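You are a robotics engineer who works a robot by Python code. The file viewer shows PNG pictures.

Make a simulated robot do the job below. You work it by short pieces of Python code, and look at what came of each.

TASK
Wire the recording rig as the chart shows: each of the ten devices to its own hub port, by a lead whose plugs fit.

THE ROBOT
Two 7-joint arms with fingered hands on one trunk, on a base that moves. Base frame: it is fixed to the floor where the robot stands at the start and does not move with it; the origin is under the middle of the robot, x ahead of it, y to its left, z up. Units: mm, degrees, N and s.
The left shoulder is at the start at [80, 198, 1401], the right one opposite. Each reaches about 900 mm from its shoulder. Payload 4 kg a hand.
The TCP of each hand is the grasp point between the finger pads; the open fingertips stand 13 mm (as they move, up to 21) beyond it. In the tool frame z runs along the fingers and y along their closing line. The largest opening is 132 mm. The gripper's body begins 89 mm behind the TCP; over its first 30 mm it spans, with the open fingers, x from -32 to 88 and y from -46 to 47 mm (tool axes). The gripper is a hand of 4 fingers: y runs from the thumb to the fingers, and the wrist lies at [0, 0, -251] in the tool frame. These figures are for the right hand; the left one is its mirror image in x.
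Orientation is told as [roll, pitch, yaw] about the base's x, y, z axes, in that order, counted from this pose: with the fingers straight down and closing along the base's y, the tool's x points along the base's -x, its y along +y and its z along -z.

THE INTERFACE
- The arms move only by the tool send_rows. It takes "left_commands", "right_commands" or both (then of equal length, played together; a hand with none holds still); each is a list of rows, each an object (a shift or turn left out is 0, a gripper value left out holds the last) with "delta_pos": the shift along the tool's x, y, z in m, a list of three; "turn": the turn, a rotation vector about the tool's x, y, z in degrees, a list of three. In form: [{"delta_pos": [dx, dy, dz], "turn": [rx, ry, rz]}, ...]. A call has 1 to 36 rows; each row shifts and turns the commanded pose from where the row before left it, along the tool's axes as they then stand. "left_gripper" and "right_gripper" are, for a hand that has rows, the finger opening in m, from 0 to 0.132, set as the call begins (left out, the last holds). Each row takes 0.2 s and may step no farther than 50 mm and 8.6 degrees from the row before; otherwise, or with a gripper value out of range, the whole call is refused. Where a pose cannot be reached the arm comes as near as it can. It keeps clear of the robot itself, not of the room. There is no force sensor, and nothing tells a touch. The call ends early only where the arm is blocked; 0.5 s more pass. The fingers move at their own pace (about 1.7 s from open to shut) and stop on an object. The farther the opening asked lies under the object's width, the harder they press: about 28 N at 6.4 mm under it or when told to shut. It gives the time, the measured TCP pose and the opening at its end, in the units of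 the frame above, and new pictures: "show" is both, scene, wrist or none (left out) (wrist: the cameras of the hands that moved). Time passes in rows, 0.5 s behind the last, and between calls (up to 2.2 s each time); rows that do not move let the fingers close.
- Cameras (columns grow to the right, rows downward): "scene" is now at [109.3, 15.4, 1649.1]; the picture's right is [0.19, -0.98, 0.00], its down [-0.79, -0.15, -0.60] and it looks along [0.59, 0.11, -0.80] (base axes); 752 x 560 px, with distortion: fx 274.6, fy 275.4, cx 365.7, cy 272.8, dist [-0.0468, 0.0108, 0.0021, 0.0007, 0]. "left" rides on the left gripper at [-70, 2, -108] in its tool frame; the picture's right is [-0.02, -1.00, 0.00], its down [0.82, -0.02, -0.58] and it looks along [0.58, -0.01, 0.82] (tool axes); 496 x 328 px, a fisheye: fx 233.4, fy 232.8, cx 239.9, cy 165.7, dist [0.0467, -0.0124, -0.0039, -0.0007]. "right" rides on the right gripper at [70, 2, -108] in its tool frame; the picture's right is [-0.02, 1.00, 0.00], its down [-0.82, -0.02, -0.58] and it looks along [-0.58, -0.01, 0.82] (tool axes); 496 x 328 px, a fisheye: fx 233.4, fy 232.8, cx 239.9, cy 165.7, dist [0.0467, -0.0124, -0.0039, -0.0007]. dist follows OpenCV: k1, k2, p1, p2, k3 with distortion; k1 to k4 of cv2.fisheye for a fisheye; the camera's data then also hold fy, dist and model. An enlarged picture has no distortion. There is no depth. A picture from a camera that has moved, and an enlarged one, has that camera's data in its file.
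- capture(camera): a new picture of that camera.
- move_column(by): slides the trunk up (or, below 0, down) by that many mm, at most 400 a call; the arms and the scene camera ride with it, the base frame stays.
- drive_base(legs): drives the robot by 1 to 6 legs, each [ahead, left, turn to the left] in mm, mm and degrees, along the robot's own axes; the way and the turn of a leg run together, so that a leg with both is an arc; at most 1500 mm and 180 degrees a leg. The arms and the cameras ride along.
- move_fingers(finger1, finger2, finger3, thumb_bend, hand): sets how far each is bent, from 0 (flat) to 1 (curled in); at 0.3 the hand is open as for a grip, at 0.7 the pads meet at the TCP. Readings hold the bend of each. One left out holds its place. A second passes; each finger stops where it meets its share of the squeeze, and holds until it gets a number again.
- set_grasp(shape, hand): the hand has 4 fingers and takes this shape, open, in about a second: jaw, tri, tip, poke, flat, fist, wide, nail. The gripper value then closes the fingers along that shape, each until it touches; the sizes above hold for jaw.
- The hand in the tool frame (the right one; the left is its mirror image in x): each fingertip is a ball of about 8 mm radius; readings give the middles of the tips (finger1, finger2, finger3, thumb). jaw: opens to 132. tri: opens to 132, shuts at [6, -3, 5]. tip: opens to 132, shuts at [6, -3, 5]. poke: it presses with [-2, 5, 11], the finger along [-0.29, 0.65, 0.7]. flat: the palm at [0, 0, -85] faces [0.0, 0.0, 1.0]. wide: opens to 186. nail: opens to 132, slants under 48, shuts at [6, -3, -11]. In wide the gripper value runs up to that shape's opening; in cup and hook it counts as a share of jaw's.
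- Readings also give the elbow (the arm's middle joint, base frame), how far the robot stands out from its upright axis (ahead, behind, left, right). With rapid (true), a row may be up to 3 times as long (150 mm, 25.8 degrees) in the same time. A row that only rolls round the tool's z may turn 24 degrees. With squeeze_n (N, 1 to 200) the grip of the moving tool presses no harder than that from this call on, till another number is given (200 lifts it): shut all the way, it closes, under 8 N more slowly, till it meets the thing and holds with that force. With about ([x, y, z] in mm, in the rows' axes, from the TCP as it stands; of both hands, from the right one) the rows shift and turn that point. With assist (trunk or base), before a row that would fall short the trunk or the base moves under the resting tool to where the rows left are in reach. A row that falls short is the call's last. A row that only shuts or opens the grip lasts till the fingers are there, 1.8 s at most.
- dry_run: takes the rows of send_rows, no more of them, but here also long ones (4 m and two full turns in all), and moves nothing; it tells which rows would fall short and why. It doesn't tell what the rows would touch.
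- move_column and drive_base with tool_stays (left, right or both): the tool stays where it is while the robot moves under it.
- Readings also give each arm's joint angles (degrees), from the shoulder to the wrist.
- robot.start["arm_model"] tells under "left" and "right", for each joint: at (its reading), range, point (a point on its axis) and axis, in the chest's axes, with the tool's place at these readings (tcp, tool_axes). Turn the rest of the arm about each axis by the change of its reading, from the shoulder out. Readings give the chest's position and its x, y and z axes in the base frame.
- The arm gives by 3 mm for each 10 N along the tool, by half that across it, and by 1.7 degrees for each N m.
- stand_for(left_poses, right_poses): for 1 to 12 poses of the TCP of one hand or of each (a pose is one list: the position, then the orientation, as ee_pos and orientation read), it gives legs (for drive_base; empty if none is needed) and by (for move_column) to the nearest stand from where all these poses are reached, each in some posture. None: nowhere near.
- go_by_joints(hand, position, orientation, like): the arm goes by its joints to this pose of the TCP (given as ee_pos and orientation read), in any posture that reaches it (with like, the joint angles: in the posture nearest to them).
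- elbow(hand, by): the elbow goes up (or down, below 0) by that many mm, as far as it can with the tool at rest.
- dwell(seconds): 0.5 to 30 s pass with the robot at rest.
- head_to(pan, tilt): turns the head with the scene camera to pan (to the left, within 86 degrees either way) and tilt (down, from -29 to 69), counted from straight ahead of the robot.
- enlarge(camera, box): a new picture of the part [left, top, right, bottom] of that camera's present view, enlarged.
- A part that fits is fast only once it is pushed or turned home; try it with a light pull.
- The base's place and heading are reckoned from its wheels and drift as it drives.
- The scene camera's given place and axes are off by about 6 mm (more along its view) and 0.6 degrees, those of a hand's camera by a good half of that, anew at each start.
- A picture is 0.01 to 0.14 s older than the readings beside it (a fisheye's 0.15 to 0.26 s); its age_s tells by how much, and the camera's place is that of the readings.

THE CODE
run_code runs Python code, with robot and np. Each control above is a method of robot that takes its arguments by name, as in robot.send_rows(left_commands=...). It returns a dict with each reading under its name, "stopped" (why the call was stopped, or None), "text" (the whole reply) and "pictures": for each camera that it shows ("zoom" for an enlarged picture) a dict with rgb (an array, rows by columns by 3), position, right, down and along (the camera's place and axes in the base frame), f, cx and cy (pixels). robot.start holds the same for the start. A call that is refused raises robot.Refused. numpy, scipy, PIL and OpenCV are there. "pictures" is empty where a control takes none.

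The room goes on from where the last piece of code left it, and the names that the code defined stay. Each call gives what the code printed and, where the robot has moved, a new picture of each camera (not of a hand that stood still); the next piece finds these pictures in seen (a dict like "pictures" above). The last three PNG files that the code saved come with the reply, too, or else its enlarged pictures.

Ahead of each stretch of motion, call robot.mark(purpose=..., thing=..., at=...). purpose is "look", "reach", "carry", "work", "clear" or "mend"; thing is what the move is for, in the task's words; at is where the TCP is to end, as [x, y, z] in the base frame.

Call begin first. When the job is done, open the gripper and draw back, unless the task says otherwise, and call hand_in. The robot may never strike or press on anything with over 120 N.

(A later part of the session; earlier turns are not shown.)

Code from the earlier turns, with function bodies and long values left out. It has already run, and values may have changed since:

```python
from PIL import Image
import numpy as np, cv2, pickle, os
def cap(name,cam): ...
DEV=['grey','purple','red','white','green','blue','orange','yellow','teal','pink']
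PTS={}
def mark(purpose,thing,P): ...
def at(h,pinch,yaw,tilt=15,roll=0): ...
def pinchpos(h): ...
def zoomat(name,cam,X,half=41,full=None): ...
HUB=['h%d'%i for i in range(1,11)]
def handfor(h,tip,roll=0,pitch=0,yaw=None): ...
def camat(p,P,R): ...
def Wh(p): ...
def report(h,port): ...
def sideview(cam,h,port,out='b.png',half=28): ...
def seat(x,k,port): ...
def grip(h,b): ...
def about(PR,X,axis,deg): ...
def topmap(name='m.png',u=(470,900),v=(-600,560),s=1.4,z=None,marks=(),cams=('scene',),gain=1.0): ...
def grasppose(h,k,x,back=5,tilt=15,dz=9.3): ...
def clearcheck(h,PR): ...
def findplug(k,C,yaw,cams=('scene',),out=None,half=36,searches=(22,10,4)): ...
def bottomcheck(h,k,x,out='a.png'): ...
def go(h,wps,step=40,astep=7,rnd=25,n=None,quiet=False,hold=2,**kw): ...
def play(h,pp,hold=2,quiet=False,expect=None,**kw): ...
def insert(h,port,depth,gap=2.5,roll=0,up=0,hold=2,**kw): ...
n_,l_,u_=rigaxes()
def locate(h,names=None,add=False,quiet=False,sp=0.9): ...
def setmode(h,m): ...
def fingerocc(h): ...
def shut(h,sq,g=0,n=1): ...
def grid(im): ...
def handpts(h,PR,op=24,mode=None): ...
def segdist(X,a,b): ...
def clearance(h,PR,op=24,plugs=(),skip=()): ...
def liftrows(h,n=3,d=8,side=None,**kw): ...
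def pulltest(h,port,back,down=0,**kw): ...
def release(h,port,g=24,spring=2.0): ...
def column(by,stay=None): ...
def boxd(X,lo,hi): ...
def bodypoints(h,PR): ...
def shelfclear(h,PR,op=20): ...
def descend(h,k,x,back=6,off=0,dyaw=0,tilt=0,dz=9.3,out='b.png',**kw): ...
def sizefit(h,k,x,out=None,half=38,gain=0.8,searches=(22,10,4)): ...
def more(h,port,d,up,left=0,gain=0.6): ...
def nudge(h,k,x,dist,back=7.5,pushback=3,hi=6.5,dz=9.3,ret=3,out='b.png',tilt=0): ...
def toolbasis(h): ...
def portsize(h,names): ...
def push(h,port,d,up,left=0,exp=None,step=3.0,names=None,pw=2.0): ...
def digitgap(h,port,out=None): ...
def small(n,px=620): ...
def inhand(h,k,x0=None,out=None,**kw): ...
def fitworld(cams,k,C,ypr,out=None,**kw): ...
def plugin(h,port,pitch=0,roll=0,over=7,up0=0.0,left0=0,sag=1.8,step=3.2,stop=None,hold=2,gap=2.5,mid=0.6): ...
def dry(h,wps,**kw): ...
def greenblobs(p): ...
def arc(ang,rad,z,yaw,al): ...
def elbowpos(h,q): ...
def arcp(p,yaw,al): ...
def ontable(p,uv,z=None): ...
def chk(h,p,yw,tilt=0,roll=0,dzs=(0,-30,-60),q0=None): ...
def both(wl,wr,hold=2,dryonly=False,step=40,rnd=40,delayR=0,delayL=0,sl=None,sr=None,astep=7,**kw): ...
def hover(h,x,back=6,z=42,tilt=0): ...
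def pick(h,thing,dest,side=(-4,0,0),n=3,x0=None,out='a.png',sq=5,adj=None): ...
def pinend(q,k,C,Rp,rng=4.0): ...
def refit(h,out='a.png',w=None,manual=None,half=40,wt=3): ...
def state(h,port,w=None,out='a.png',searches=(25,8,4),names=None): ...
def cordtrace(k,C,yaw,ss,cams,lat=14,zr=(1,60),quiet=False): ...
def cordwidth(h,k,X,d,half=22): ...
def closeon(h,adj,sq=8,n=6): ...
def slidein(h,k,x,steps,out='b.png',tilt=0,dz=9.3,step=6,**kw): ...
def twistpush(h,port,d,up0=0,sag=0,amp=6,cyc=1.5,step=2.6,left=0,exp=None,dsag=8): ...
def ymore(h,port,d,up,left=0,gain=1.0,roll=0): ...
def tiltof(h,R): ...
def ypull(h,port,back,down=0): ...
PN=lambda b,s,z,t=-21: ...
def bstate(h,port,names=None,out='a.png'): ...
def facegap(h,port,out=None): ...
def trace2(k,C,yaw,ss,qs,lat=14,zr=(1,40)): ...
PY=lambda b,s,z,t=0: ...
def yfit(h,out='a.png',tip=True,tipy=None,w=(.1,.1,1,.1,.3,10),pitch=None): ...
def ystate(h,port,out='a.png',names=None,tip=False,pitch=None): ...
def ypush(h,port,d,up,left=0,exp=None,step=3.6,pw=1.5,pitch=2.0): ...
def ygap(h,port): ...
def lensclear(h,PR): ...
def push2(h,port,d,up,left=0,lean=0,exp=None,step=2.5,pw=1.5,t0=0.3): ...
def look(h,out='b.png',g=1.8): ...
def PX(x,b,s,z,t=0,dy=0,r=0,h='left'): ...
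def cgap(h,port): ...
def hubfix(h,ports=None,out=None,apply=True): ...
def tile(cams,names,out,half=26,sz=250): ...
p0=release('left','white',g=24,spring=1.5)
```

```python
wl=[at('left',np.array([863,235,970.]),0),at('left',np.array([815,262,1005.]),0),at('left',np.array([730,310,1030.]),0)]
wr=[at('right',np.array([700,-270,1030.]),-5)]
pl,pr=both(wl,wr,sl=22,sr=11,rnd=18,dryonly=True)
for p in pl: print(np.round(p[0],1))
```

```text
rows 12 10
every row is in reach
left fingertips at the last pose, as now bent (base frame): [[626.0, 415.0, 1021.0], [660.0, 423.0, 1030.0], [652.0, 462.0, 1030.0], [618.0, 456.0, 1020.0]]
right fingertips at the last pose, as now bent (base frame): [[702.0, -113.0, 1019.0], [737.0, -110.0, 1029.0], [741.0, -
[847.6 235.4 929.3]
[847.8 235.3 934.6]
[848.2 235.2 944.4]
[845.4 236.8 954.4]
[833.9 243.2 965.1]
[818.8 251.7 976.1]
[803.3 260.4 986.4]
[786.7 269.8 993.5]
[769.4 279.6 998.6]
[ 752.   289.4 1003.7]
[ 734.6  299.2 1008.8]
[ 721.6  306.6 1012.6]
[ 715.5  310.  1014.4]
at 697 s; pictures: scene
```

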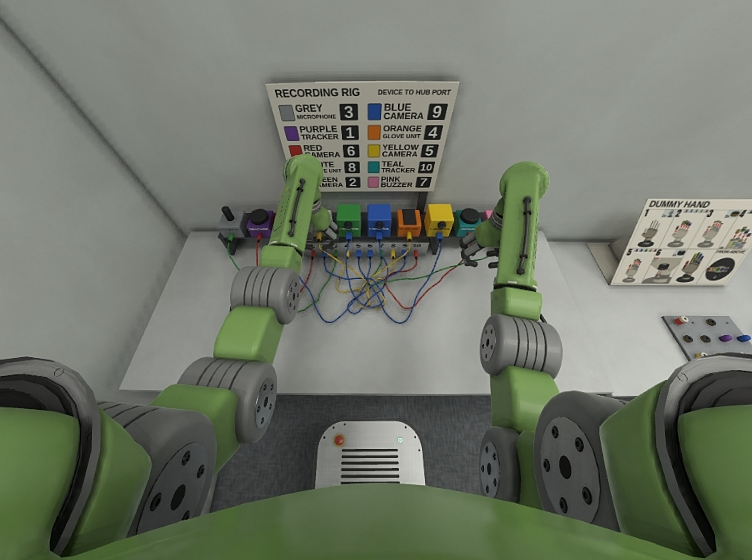

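```python
mark('clear','wired recording rig',np.array([730,310,1030.]))
r=both(wl,wr,sl=22,sr=11,rnd=18,gl=48,gr=48)
print(pinchpos('left'),pinchpos('right'))
topmap('m.png',u=(560,960),v=(-380,560),s=1.5)
```

```text
rows 12 10
  left read-pred [ 0.72 -0.28  1.67] [-0.3   0.75  0.14] rot [-0.25  0.12 -0.24]
  right read-pred [-0.09 -0.61 -2.23] [-1.56 -0.01 -1.68] rot [ 0.02 -0.1  -0.14]
t 699.8 stopped None
left pinch [ 730.19  310.18 1030.64] tilt 14.9 q [4.8, -24.6, 78.8, 71.2, 58.2, -143.3, -37.6] tips [[17.7, 31.7, -11.4], [17.7, -32.5, -11.8]] bend [0.59, 0.59, 0.59, 0.4]
right pinch [ 699.48 -270.22 1028.86] tilt 15.1 q [24.7, -27.1, 83.6, 66.6, 59.1, -139.6, -53.7] tips [[-18.3, 31.7, -11.2], [-18.2, -31.9, -10.9]] bend [0.59, 0.59, 0.59, 0.4]
[ 730.19  310.18 1030.64] [ 699.48 -270.22 1028.86]
at 700 s; pictures: scene, right, left, m.png
```

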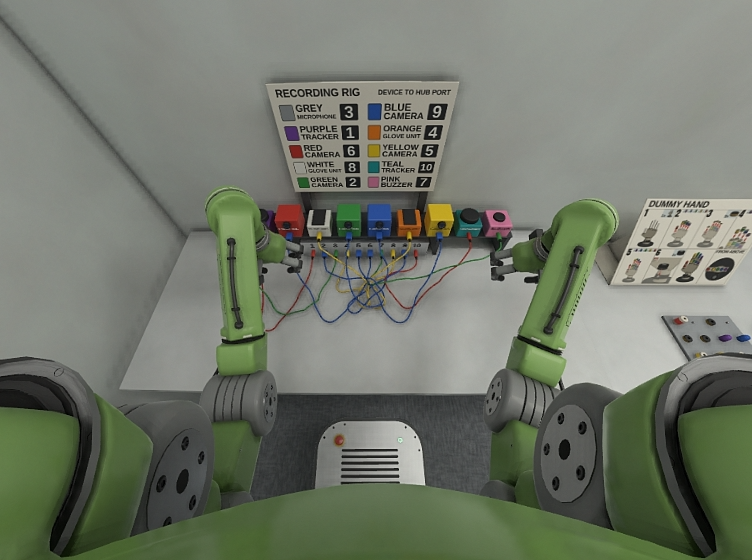

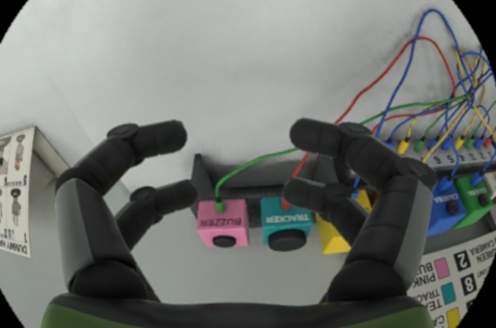

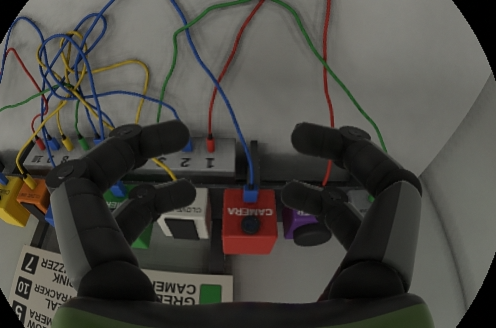

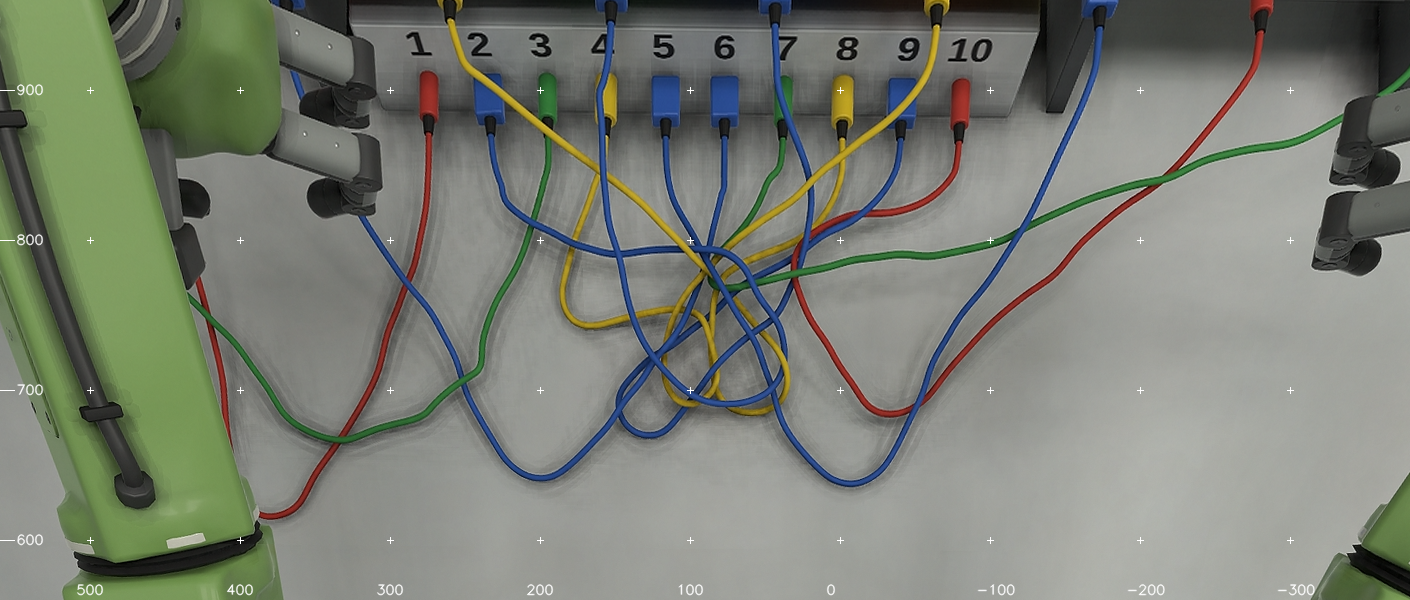

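```python
names=['h%d'%i for i in range(1,11)]
tile(['scene']*10,names,'t1.png')
names2=['grey','purple','red','white','green','blue','orange','yellow','teal','pink']
tile(['left','left','left','scene','scene','scene','scene','scene','right','right'],names2,'t2.png')
p=zoomat('z','scene',(PTS['h8']+PTS['h9'])/2-10*n_,32)
Image.fromarray(p['rgb']).resize((1100,int(1100*p['rgb'].shape[0]/p['rgb'].shape[1])),Image.LANCZOS).save('t3.png')
print(p['rgb'].shape)
```

```text
(561, 752, 3)
at 700 s; pictures: t1.png, t2.png, t3.png
```

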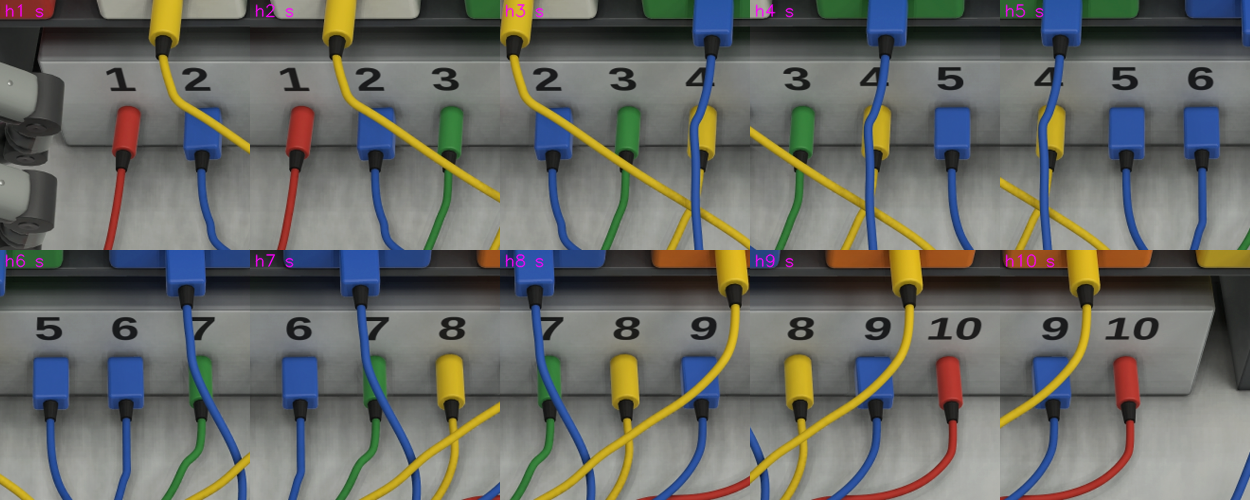

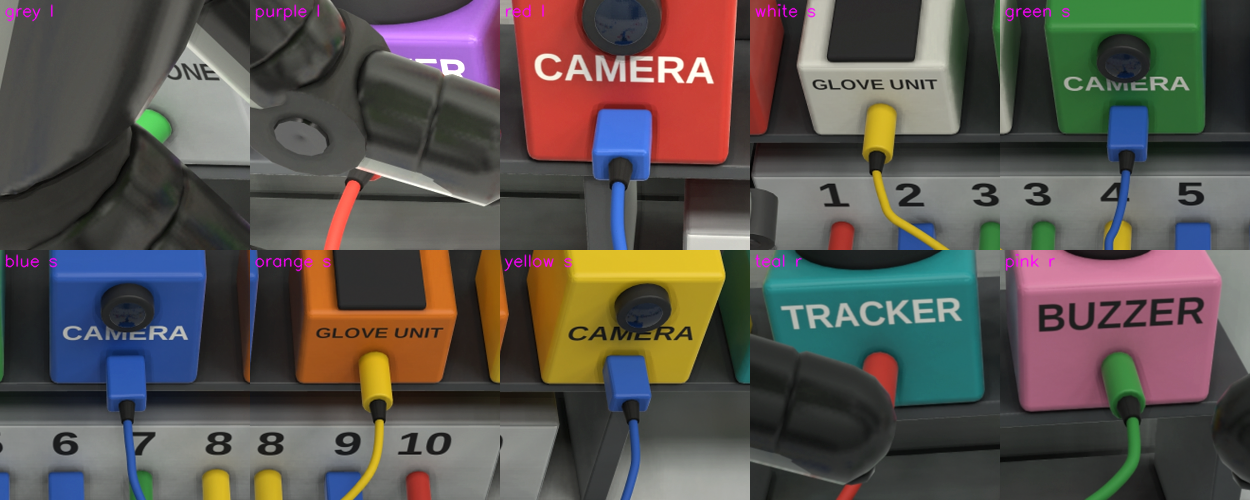

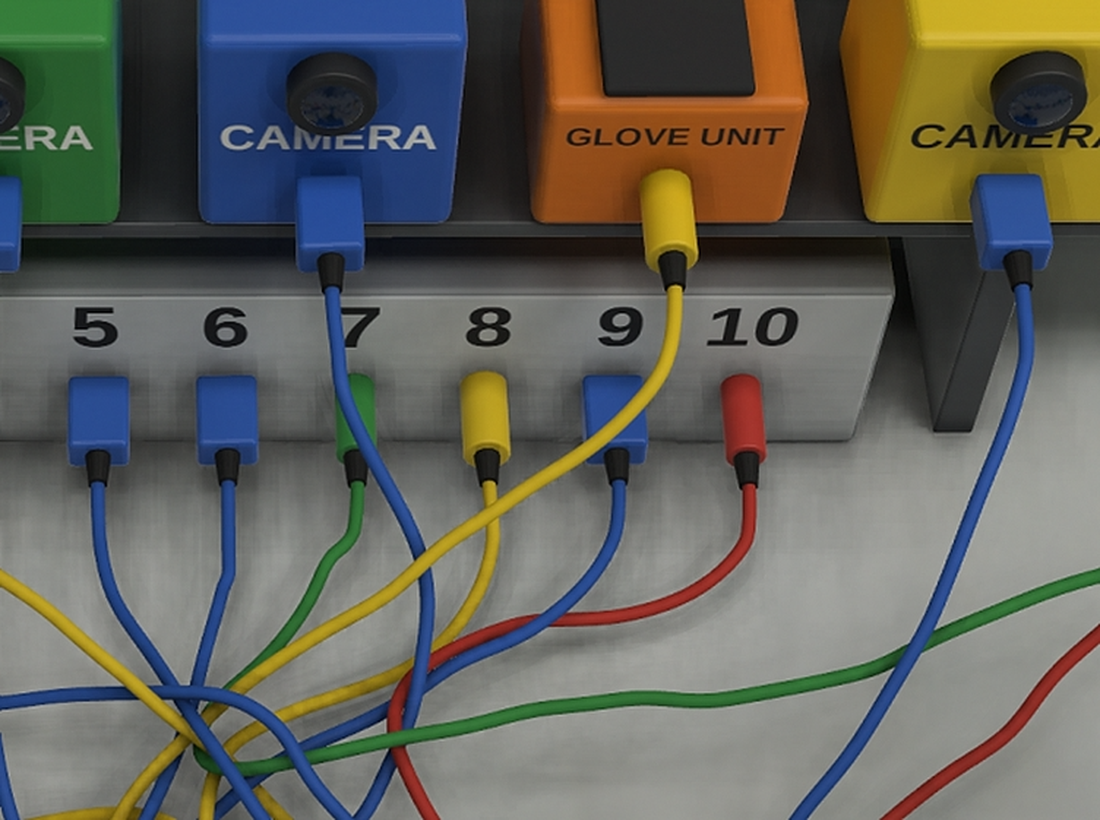

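```python
p=zoomat('z','scene',np.array([745,85,835.]),42)
Image.fromarray(np.clip(p['rgb']*1.15,0,255).astype(np.uint8)).resize((1400,int(1400*p['rgb'].shape[0]/p['rgb'].shape[1])),Image.LANCZOS).save('t1.png')
p=zoomat('z','left',np.array([745,85,835.]),62)
im=np.clip(p['rgb'][::-1,::-1]*1.5,0,255).astype(np.uint8)
Image.fromarray(im).resize((1100,int(1100*im.shape[0]/im.shape[1])),Image.LANCZOS).save('t2.png')
p=zoomat('z','left',(PTS['grey']+PTS['purple'])/2-10*n_,60)
im=np.clip(p['rgb'][::-1,::-1]*1.5,0,255).astype(np.uint8)
Image.fromarray(im).resize((800,int(800*im.shape[0]/im.shape[1])),Image.LANCZOS).save('t3.png')
```

```text
at 700 s; pictures: t1.png, t2.png, t3.png
```

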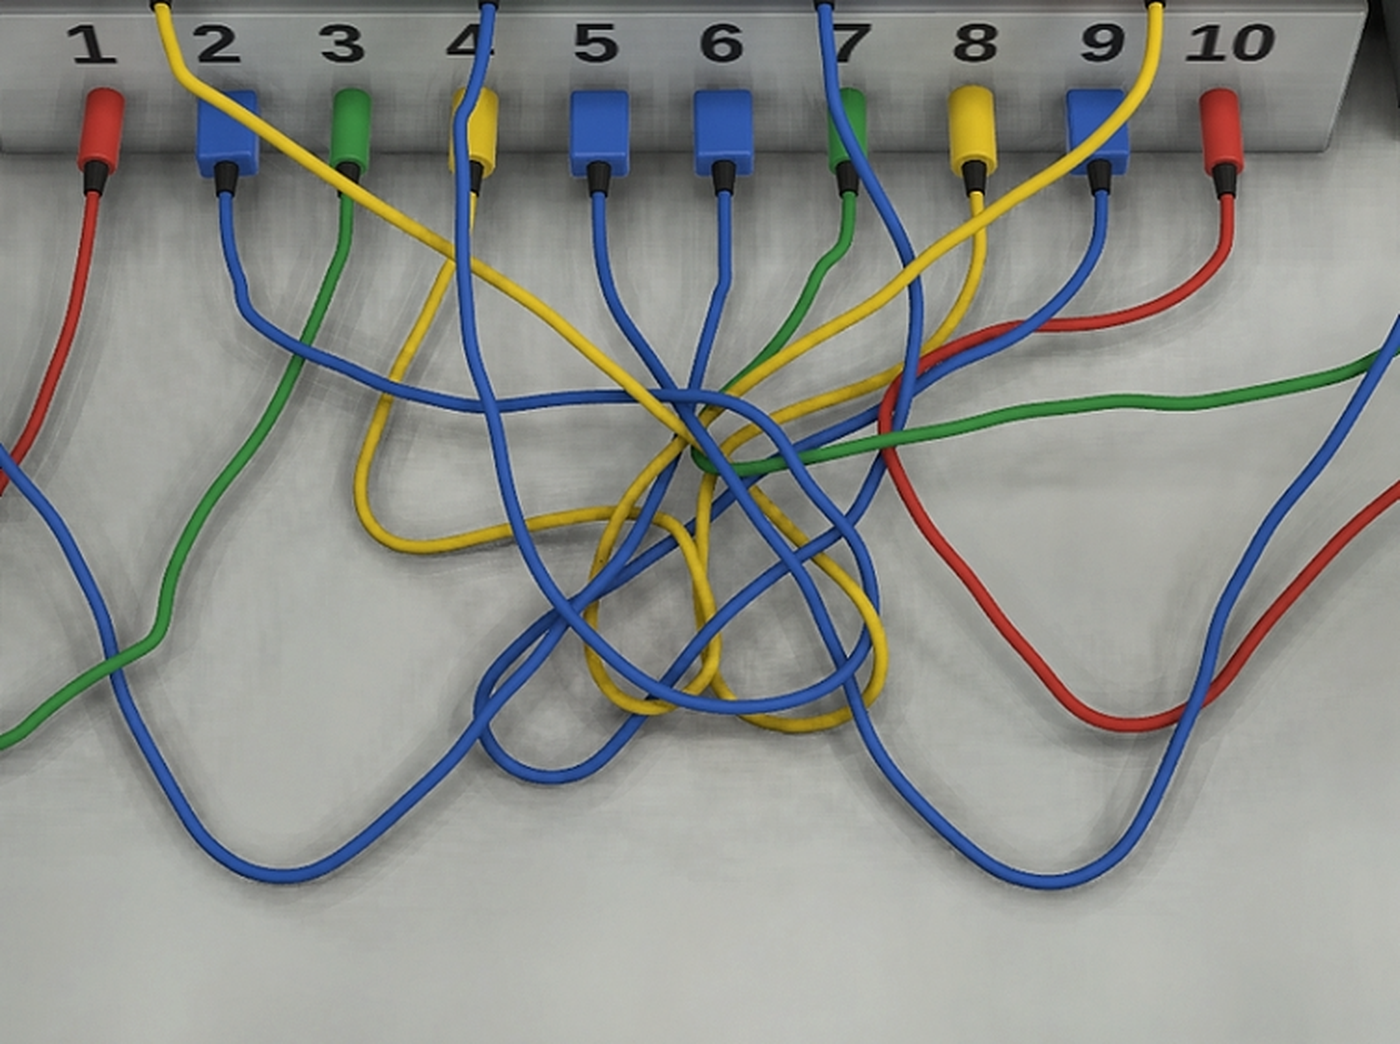

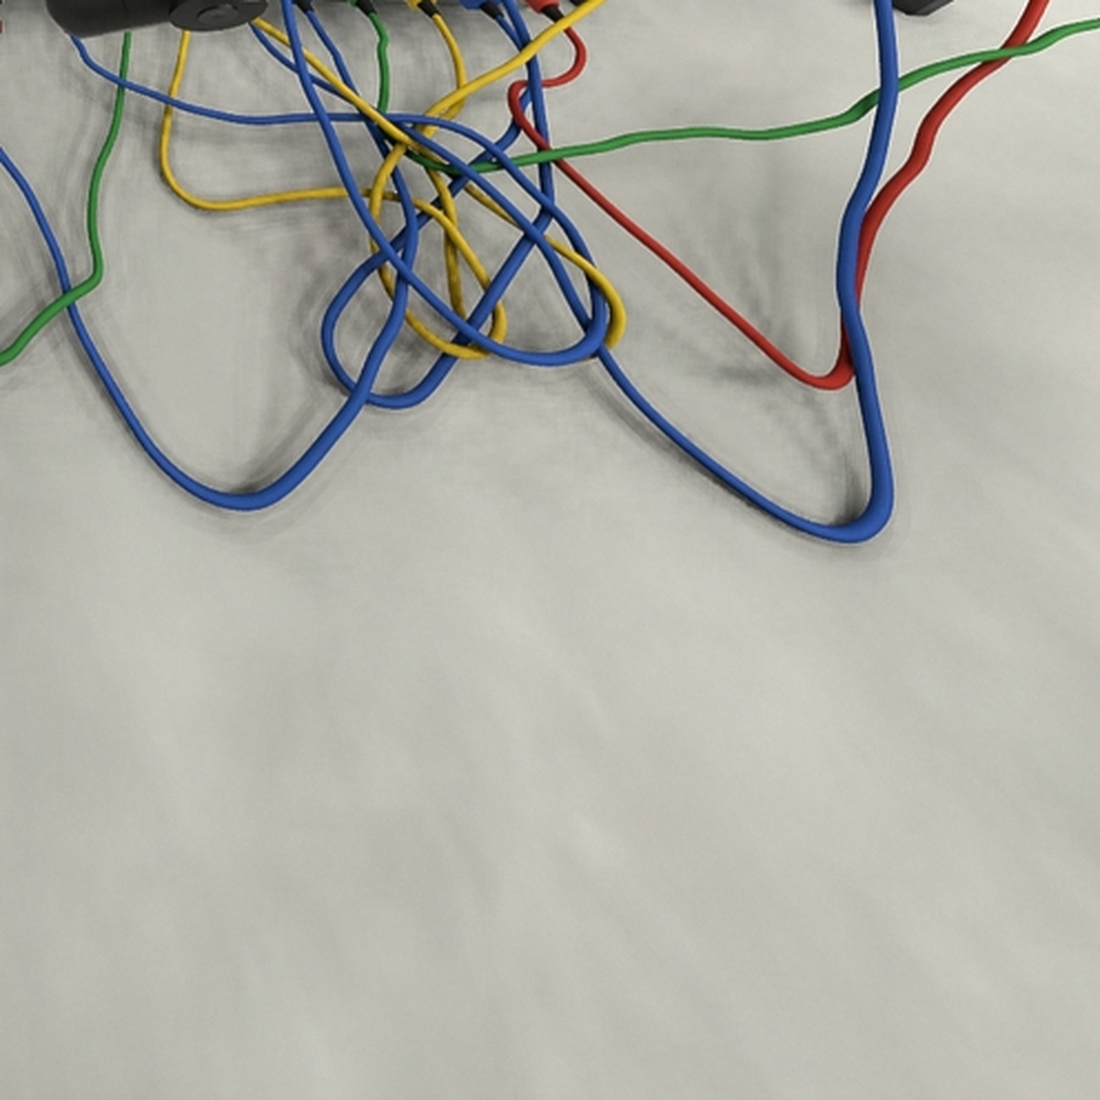

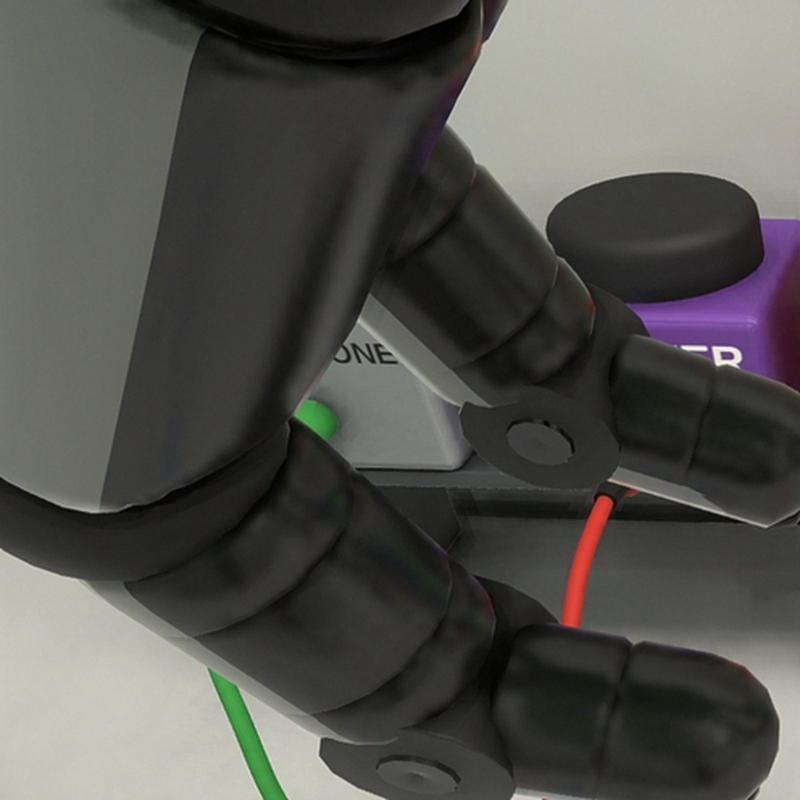

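Request:
hand_in()

```text
Handed in.
```

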